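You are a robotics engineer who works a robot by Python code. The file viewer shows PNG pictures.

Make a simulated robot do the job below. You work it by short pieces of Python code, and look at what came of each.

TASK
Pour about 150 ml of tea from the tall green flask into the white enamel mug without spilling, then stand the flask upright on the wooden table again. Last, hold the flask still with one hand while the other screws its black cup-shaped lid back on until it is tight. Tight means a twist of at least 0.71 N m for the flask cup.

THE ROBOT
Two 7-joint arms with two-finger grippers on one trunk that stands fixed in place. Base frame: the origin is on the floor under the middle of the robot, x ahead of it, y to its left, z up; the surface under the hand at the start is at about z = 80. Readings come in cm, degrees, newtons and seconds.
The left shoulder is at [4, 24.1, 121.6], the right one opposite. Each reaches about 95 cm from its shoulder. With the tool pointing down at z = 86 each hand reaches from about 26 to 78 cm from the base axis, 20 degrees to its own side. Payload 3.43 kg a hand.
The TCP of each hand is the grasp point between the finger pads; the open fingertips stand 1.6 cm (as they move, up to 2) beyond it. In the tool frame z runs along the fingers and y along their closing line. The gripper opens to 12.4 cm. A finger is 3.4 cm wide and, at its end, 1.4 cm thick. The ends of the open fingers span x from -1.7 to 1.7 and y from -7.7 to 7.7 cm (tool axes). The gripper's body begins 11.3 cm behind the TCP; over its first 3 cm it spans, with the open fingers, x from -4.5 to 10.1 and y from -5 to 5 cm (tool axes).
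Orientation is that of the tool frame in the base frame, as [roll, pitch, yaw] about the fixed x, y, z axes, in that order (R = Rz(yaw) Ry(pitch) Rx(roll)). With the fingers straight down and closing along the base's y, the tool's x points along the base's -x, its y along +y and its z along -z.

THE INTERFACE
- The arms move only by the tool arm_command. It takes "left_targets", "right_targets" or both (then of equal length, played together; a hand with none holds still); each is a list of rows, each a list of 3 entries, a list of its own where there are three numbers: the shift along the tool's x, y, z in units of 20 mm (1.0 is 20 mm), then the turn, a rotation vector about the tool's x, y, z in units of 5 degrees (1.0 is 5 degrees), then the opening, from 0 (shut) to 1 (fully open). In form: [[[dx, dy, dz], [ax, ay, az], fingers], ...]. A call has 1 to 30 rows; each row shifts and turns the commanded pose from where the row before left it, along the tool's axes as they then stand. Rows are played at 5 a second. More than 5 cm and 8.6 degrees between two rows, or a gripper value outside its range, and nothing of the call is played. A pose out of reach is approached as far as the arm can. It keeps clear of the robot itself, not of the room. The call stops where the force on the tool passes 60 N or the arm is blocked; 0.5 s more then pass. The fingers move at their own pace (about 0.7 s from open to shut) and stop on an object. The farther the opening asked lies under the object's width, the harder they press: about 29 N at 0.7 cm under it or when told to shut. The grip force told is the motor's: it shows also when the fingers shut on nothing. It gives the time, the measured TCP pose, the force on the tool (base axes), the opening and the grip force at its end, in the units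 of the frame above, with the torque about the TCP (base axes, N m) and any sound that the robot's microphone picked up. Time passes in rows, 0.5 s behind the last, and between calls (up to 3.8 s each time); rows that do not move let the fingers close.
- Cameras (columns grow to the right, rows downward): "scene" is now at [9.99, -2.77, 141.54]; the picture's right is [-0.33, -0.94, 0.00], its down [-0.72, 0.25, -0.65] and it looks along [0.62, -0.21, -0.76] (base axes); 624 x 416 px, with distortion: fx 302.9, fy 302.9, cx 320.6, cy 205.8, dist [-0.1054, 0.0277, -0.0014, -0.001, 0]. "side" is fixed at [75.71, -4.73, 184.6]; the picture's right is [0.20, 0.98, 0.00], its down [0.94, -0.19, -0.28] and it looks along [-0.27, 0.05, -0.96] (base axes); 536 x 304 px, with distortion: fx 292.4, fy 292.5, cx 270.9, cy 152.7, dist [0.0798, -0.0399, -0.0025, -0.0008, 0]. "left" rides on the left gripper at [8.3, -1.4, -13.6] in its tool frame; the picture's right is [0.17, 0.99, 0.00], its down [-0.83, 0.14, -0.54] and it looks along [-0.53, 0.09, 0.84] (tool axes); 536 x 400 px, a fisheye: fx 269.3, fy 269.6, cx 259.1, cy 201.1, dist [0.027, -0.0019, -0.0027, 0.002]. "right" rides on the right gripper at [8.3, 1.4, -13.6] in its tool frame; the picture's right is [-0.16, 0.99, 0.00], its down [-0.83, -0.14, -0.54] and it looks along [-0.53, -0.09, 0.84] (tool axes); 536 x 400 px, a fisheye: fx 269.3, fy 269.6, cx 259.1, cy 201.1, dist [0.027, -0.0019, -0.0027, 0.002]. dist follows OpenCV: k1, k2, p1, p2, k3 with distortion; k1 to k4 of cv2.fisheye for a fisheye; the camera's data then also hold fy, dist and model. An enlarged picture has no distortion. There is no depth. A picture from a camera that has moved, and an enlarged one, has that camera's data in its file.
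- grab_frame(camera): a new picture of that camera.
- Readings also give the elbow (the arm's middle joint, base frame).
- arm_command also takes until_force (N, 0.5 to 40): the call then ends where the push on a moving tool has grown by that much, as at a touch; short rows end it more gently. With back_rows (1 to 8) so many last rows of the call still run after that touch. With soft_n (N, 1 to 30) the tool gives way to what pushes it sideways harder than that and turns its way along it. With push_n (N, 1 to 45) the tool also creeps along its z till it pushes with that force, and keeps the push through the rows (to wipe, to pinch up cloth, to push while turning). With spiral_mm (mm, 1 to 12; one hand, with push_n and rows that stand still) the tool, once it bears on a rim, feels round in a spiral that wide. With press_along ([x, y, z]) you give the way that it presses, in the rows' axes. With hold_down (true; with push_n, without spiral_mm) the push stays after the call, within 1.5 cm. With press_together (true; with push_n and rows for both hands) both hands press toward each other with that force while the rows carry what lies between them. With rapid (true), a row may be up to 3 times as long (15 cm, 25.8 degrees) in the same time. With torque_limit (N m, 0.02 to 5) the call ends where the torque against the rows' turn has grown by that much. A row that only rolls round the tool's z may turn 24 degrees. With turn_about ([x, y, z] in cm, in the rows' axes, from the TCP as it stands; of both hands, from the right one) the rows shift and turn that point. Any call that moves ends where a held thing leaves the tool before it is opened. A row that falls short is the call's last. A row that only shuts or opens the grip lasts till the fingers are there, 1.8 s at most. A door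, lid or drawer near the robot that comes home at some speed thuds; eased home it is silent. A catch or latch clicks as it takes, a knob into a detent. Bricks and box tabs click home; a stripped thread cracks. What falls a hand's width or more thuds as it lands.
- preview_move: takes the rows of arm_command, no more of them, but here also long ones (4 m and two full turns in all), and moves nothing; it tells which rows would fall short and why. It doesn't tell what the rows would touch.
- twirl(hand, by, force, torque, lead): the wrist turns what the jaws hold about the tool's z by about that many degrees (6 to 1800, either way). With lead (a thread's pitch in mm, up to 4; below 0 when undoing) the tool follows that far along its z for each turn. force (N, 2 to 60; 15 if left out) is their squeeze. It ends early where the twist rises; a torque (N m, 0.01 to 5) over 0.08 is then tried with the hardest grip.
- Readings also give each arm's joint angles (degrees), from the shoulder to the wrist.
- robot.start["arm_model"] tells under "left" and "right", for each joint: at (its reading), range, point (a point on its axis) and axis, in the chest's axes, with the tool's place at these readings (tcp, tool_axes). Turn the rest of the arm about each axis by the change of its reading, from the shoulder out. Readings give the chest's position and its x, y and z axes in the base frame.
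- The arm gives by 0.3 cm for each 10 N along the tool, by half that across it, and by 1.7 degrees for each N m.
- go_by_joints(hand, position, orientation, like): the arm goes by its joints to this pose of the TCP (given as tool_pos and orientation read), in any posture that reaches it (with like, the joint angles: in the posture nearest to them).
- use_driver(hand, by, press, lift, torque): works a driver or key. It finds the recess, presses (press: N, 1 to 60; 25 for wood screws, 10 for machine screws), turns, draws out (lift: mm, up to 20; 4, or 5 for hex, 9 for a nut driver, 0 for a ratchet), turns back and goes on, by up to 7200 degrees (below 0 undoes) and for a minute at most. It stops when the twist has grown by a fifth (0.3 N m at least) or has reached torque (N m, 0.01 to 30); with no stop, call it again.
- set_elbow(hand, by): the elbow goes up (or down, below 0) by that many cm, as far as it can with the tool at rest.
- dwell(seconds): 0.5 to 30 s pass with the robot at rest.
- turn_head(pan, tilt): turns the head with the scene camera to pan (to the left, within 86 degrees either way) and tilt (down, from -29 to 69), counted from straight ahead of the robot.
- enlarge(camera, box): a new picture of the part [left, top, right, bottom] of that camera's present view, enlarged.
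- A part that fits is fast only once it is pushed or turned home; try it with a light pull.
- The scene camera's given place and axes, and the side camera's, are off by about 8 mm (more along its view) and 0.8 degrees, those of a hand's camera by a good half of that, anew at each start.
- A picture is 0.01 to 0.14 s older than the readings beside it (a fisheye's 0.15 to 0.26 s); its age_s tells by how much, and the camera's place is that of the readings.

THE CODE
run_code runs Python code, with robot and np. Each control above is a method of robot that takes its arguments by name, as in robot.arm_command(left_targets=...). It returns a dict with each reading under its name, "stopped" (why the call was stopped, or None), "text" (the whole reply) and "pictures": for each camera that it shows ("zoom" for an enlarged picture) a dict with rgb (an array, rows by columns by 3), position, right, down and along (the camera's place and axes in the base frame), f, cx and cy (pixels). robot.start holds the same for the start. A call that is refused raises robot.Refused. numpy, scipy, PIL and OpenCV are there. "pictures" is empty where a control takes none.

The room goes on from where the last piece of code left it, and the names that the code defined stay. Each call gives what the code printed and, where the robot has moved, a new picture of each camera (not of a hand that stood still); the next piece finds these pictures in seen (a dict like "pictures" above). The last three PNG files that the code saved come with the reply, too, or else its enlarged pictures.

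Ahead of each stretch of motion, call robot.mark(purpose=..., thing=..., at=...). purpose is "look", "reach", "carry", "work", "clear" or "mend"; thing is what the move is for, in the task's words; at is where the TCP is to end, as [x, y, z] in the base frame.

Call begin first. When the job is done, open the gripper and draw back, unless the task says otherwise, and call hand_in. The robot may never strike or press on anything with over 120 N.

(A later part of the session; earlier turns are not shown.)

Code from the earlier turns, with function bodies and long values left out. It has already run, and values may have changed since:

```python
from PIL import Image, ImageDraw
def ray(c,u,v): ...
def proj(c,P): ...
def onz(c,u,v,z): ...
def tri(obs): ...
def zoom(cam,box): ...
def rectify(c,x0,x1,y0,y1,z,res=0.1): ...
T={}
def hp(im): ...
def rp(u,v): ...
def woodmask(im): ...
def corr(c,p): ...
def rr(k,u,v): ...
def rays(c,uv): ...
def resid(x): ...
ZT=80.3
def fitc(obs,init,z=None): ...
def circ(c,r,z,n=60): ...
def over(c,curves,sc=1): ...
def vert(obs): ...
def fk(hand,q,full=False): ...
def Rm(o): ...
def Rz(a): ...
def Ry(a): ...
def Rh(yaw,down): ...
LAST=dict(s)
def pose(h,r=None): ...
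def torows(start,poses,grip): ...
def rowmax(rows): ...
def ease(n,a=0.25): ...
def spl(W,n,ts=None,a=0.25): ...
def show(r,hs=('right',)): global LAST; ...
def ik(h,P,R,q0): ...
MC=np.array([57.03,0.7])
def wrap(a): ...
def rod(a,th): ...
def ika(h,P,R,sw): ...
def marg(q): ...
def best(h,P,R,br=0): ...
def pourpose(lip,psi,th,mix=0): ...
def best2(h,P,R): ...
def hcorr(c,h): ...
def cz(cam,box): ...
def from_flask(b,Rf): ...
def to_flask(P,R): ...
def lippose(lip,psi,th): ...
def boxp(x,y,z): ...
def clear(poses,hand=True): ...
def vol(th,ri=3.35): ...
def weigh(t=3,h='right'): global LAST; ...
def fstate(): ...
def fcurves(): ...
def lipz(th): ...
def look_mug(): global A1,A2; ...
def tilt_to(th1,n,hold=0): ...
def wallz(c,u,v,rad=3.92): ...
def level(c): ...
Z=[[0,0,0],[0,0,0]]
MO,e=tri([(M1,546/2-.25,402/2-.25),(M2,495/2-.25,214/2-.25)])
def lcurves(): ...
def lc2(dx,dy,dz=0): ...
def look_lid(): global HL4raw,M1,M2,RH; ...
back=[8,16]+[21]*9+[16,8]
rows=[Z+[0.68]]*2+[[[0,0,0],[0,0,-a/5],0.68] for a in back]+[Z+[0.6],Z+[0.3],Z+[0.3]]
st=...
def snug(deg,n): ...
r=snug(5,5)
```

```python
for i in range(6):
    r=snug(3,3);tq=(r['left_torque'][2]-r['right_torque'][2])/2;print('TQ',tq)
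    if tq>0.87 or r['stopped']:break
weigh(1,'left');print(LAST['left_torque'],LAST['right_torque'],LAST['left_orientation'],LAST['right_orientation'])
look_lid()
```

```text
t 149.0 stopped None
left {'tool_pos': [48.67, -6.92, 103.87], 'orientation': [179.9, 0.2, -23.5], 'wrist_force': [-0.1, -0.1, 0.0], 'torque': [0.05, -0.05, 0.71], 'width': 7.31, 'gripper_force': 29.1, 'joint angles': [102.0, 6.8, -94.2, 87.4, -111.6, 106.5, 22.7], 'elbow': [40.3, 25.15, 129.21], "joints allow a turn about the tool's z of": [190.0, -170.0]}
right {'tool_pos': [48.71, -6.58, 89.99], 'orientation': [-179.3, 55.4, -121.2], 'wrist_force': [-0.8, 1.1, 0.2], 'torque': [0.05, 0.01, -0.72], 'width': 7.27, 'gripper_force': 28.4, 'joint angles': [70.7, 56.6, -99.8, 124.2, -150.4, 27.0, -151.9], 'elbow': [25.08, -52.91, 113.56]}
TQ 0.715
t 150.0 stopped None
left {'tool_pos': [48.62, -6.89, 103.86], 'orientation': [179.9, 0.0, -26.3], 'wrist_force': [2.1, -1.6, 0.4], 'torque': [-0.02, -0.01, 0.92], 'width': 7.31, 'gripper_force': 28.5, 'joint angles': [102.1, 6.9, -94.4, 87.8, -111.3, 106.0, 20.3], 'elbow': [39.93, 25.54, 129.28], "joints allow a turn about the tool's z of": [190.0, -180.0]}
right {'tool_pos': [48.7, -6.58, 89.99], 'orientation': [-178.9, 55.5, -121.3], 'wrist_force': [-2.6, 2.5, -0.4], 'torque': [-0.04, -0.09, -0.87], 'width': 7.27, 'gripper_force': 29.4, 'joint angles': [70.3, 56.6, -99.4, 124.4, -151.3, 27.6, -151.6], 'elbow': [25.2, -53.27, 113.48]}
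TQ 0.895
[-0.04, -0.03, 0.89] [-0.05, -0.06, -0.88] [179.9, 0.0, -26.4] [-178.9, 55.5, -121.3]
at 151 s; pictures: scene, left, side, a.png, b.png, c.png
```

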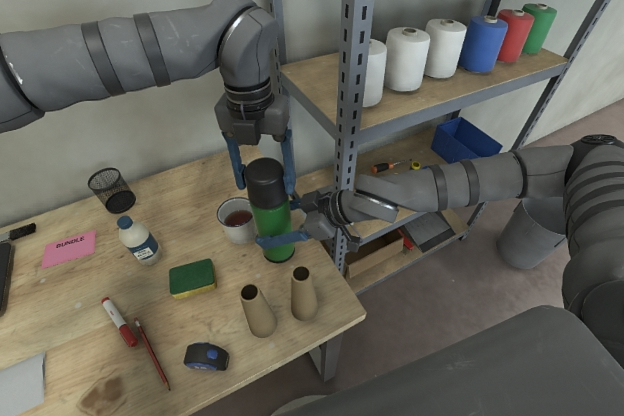

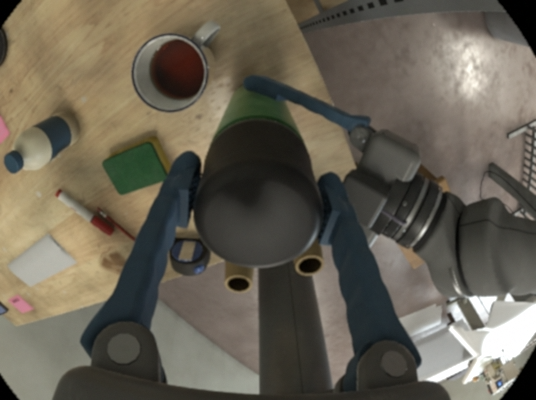

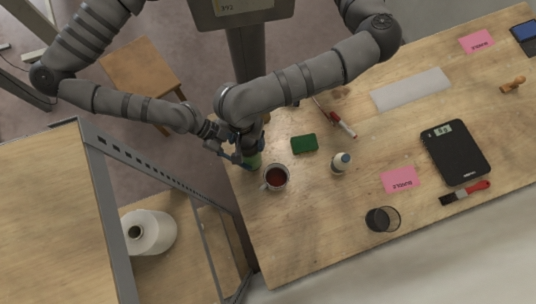

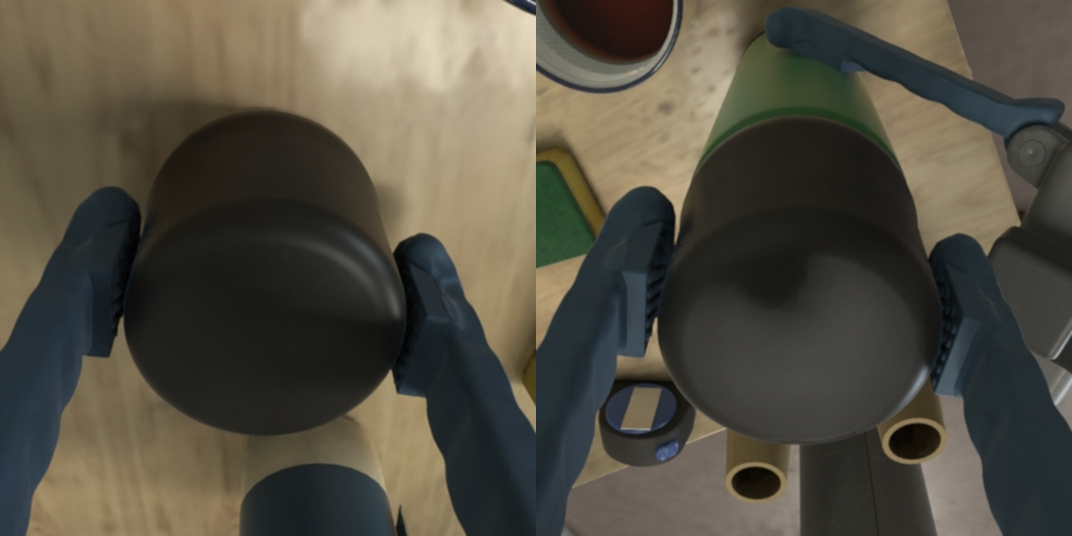

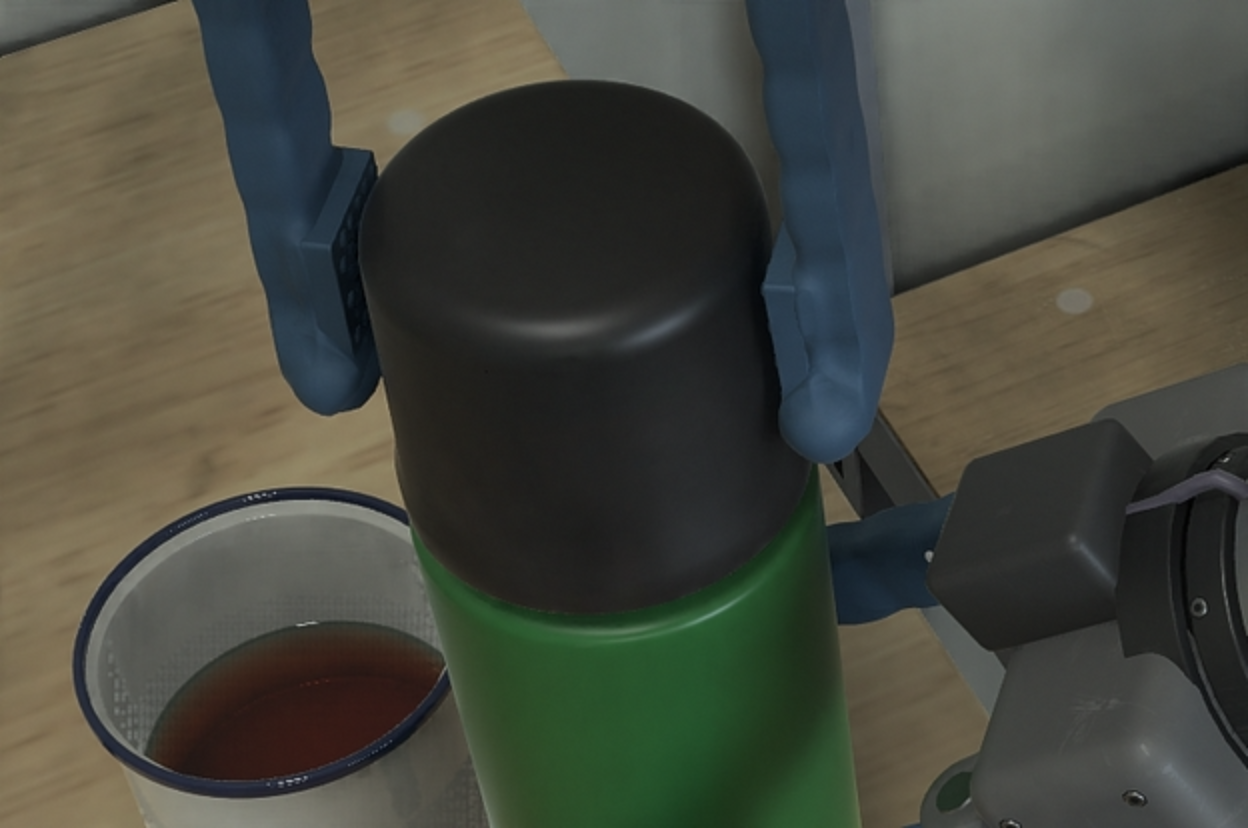

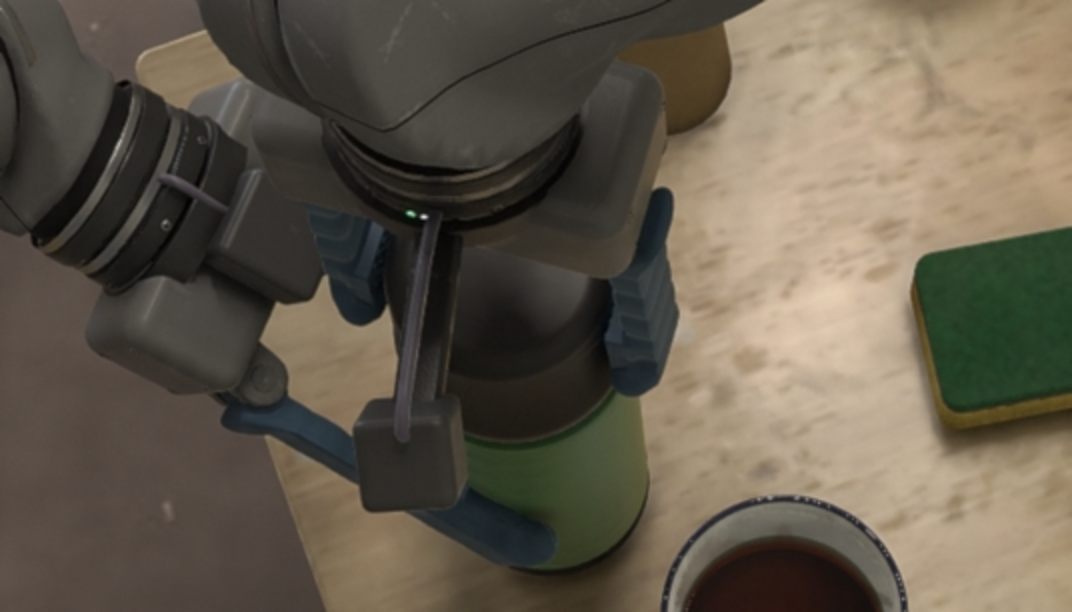

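```python
P,R=pose('left')
W=spl([P,P+[0,0.3,7],P+[-2,12,13]],12)
lrows=[Z+[0.62],Z+[0.75],Z+[0.75]]+torows((P,R),[(w,R) for w in W],np.r_[[0.75]*4,np.linspace(0.8,1,8)])
p,Rr=pose('right');d=Rz(60)[:,0]
W2=spl([[*p,34.6],[*(p-6*d+[0,0,3.5]),36],[*(p-11*d+[0,0,10]),42]],12)
PR=[(w[:3],rod(Rz(60)[:,1],w[3]-34.6)@Rr) for w in W2]
rrows=[Z+[0.63],Z+[0.82],Z+[0.82]]+torows((p,Rr),PR,np.r_[[0.82]*8,np.linspace(0.86,1,4)])
a=robot.preview_move(left_targets=lrows)['text'];b=robot.preview_move(right_targets=rrows)['text'];print(a,b,rowmax(lrows),rowmax(rrows))
if 'every row' in a and 'every row' in b:
    robot.mark(purpose='clear',thing='black cup-shaped lid',at=W[-1].round(1).tolist())
    r=robot.arm_command(left_targets=lrows);show(r,('left','right'))
    if r['stopped'] is None and r['right_wrist_force'][2]>-3.5:
        robot.mark(purpose='clear',thing='tall green flask',at=W2[-1,:3].round(1).tolist())
        r=robot.arm_command(right_targets=rrows);show(r)
A1=cz('scene',[170,140,350,300]);A2=cz('side',[215,100,360,205])
Image.fromarray(over(A1,[],2)).save('a.png');Image.fromarray(over(A2,[],2)).save('b.png')
```

```text
every row is in reach right hand would fall short: row 15 (row 15: joint 3, 7 at its end (1 is at the shoulder); short by 0.5 cm and 0.0 degrees; another posture of the arm reaches the last pose) (np.float64(3.34), np.float64(0.0), 15) (np.float64(1.71), np.float64(1.45), 15)
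at 151 s; pictures: scene, side, a.png, b.png
```

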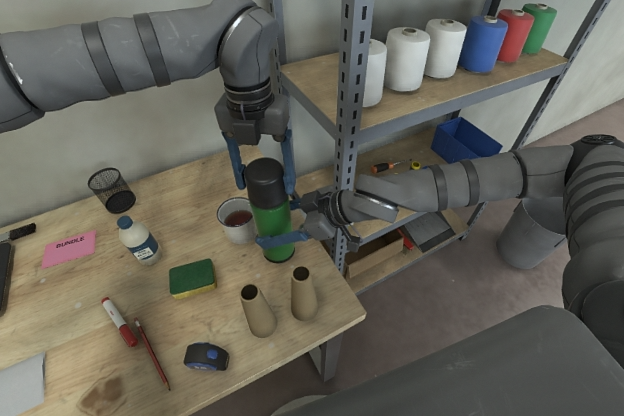

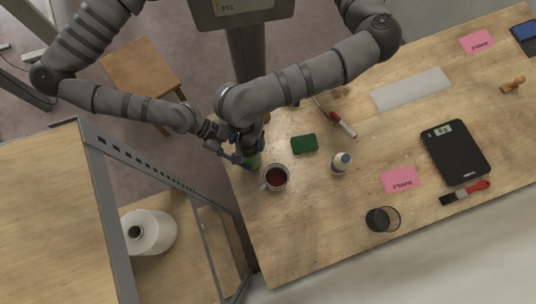

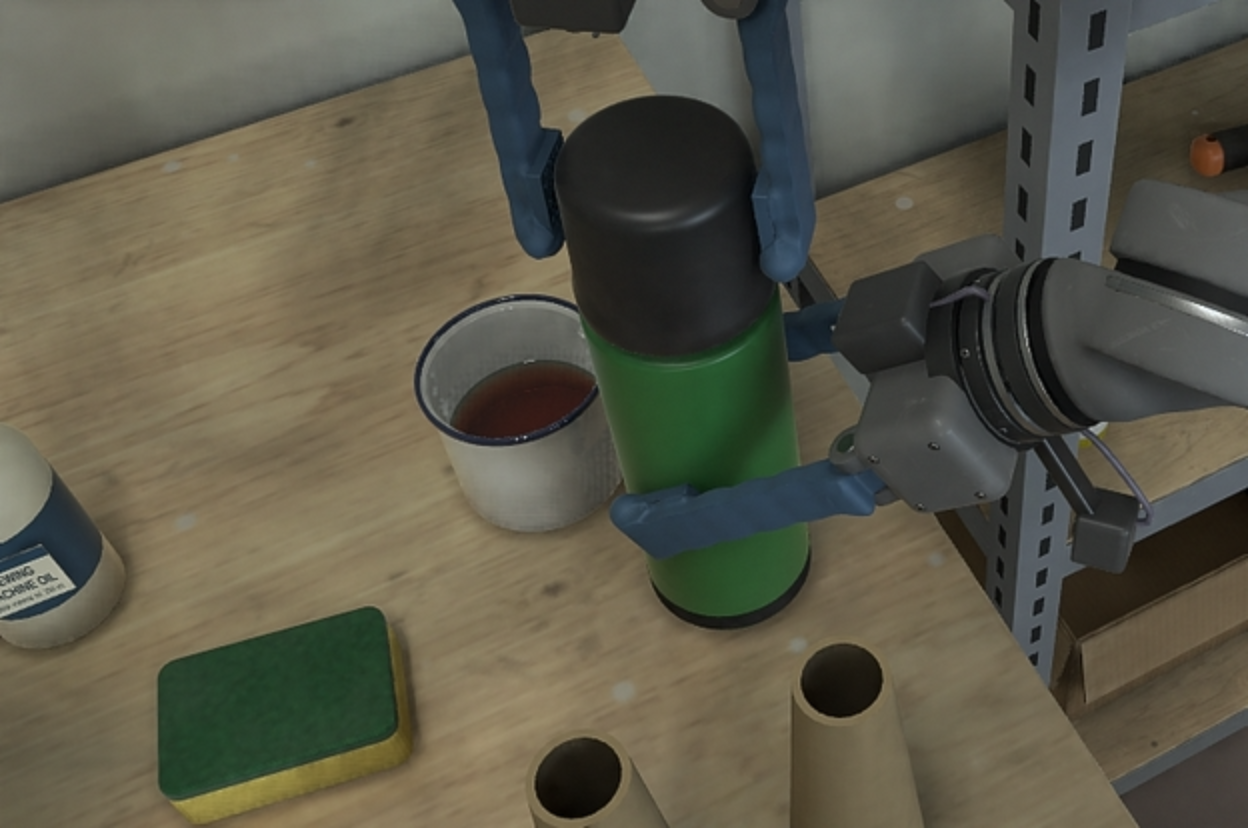

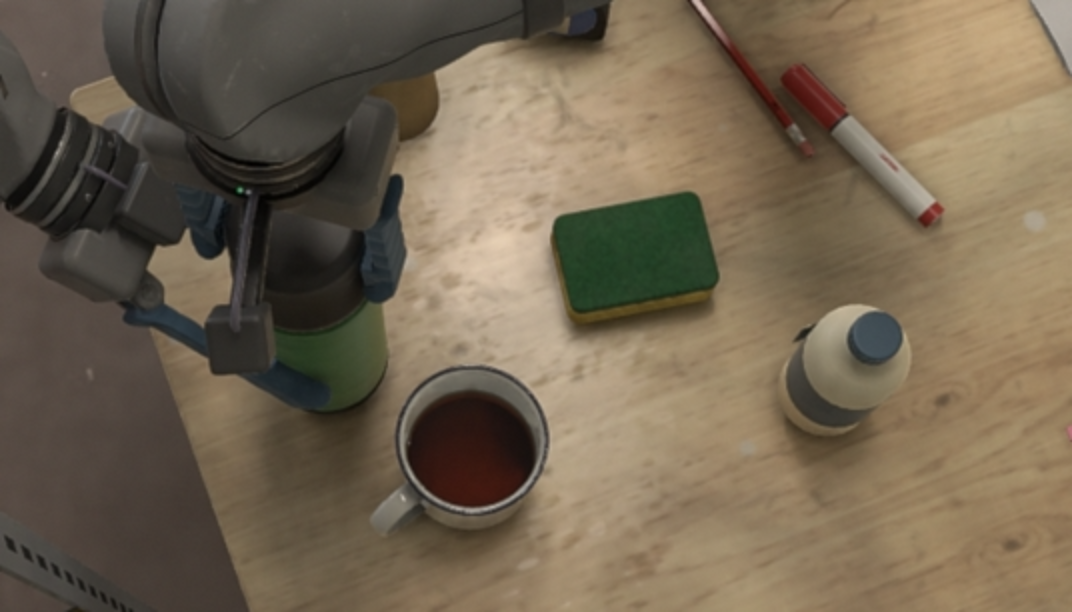

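```python
robot.mark(purpose='clear',thing='black cup-shaped lid',at=W[-1].round(1).tolist())
r=robot.arm_command(left_targets=lrows);show(r,('left','right'))
print(weigh(1))
p,Rr=pose('right')
opts=[]
for bk,up,pit,dy in[(12,6,35,0),(12,6,35,-3),(12,4,35,0),(11,8,38,-4),(10,5,35,0)]:
    W2=spl([[*p,34.6,0],[*(p-6*d+[0,0,up*.4]),34.6,0],[*(p-bk*d+[0,0,up]),pit,dy]],11)
    PR=[(w[:3],Rz(w[4])@rod(Rz(60)[:,1],w[3]-34.6)@Rr) for w in W2]
    rrows=[Z+[0.63],Z+[0.82],Z+[0.82]]+torows((p,Rr),PR,np.r_[[0.82]*8,np.linspace(0.86,0.95,3)])
    b=robot.preview_move(right_targets=rrows)['text'];print(bk,up,pit,dy,b,best2('right',*PR[-1]));opts.append((rrows,W2))
```

```text
t 155.1 stopped None
left {'tool_pos': [46.85, 5.29, 116.98], 'orientation': [179.7, 0.1, -27.9], 'wrist_force': [0.5, -0.1, 0.7], 'torque': [0.03, 0.03, -0.02], 'width': 12.35, 'gripper_force': 0.0, 'joint angles': [115.9, 24.1, -91.5, 97.4, -104.8, 117.9, 6.6], 'elbow': [35.1, 36.51, 136.69], "joints allow a turn about the tool's z of": [180.0, -190.0]}
right {'tool_pos': [48.63, -6.53, 89.99], 'orientation': [-179.1, 55.5, -119.8], 'wrist_force': [0.4, -0.6, -0.3], 'torque': [0.0, -0.06, -0.05], 'width': 7.27, 'gripper_force': 28.7, 'joint angles': [72.3, 56.5, -101.5, 123.7, -147.9, 25.3, -153.6], 'elbow': [25.4, -52.94, 114.29]}
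[ 0.78 -0.78  0.41]
12 6 35 0 every row is in reach (-2, 110, array([ 116.54,   75.1 , -143.87,  135.79, -117.74,   12.59, -174.5 ]))
12 6 35 -3 every row is in reach (5, 105, array([ 103.06,   78.45, -128.99,  137.55, -128.39,   18.78, -167.48]))
12 4 35 0 every row is in reach (1, 110, array([ 107.99,   75.16, -138.3 ,  134.35, -123.77,   11.81, -170.93]))
11 8 38 -4 every row is in reach (5, 105, array([ 111.97,   75.04, -132.76,  139.2 , -129.18,   24.64, -162.57]))
10 5 35 0 every row is in reach (10, 110, array([ 107.84,   71.47, -136.26,  134.38, -133.46,   13.04, -158.4 ]))
at 156 s; pictures: scene, left, side
```

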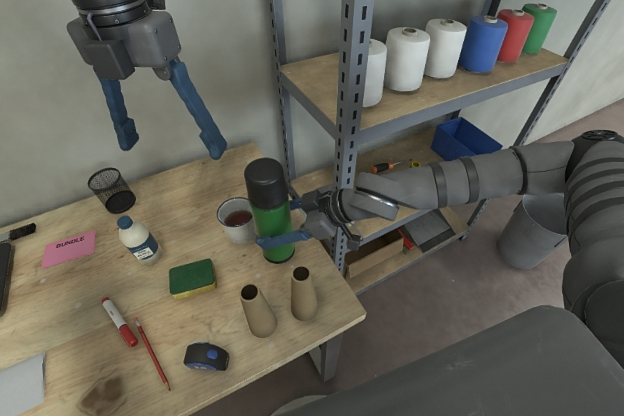

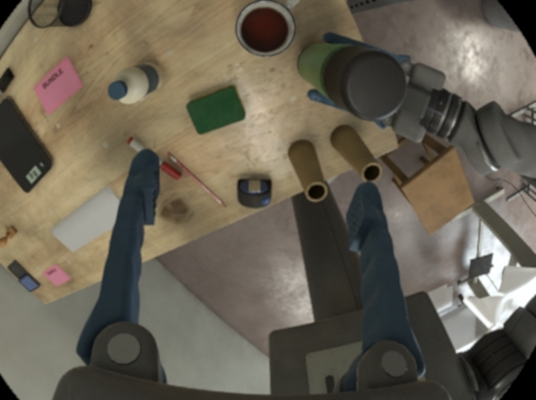

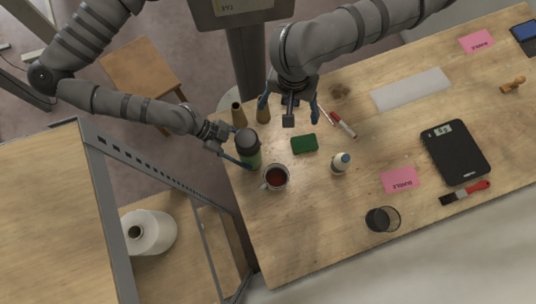

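```python
rrows,W2=opts[3]
robot.mark(purpose='clear',thing='tall green flask',at=W2[-1,:3].round(1).tolist())
r=robot.arm_command(right_targets=rrows);show(r)
A1=cz('scene',[170,140,350,300]);A2=cz('side',[200,70,450,295])
Image.fromarray(over(A1,[circ(MO,3.75,ZT),circ(MO,3.75,99),circ(MC,4.43,87.9)],2)).save('a.png');Image.fromarray(np.vstack([T['side']['rgb'],A2['rgb']])).save('b.png')
print(level(cz('scene',[195,180,285,255])))
```

```text
t 159.9 stopped None
right {'tool_pos': [43.22, -16.14, 97.87], 'orientation': [-178.9, 52.0, -123.1], 'wrist_force': [0.6, -0.2, 0.9], 'torque': [0.0, 0.0, 0.0], 'width': 11.81, 'gripper_force': 0.0, 'joint angles': [92.1, 77.7, -110.7, 139.0, -125.1, 30.5, -172.1], 'elbow': [14.55, -59.09, 120.82], "joints allow a turn about the tool's z of": [350.0, -20.0]}
83.67427407516233
at 160 s; pictures: scene, right, side, a.png, b.png
```

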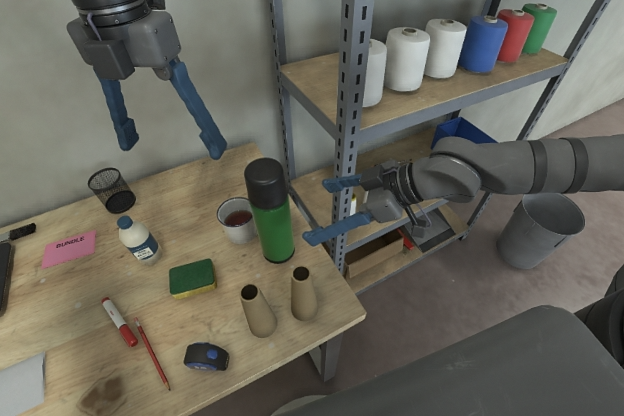

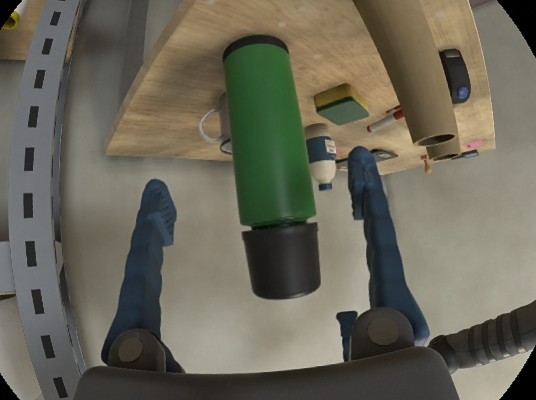

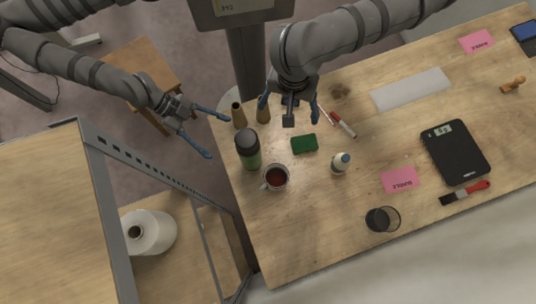

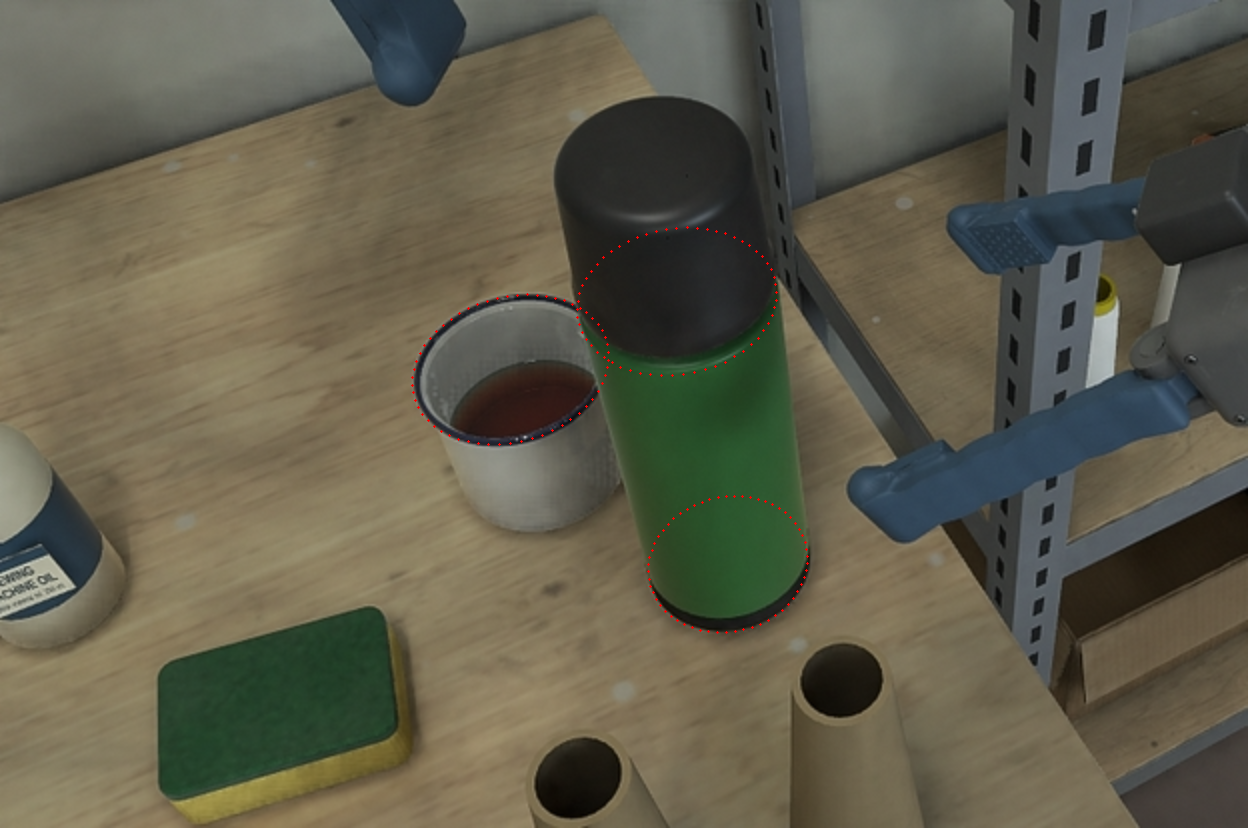

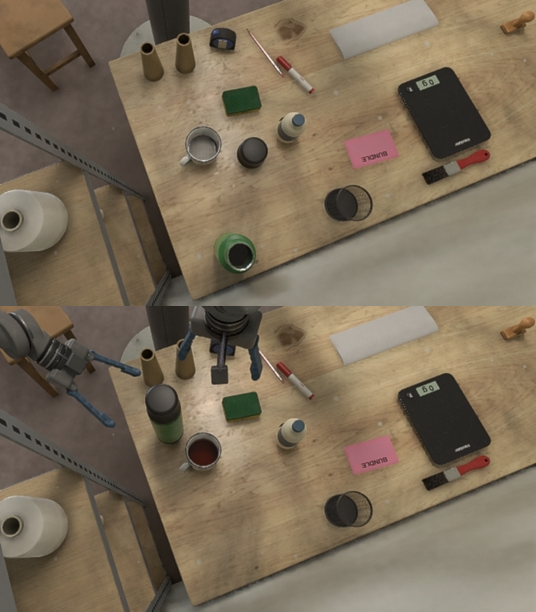

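```python
z=zoom('right',[220,195,340,310])
```

```text
at 160 s; pictures: 188_zoom.png
```

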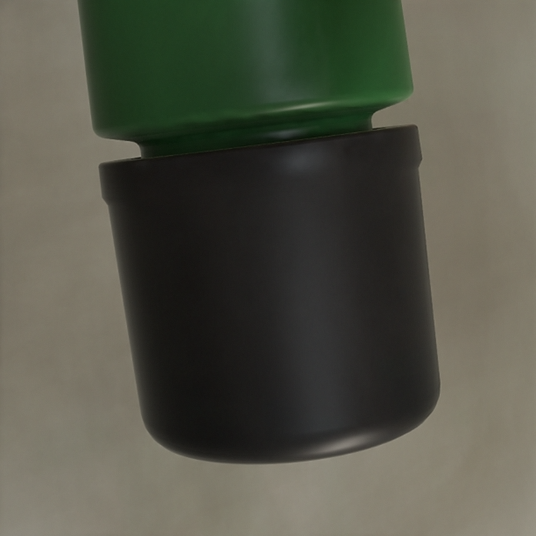

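Request:
hand_in()

```text
Handed in.
```

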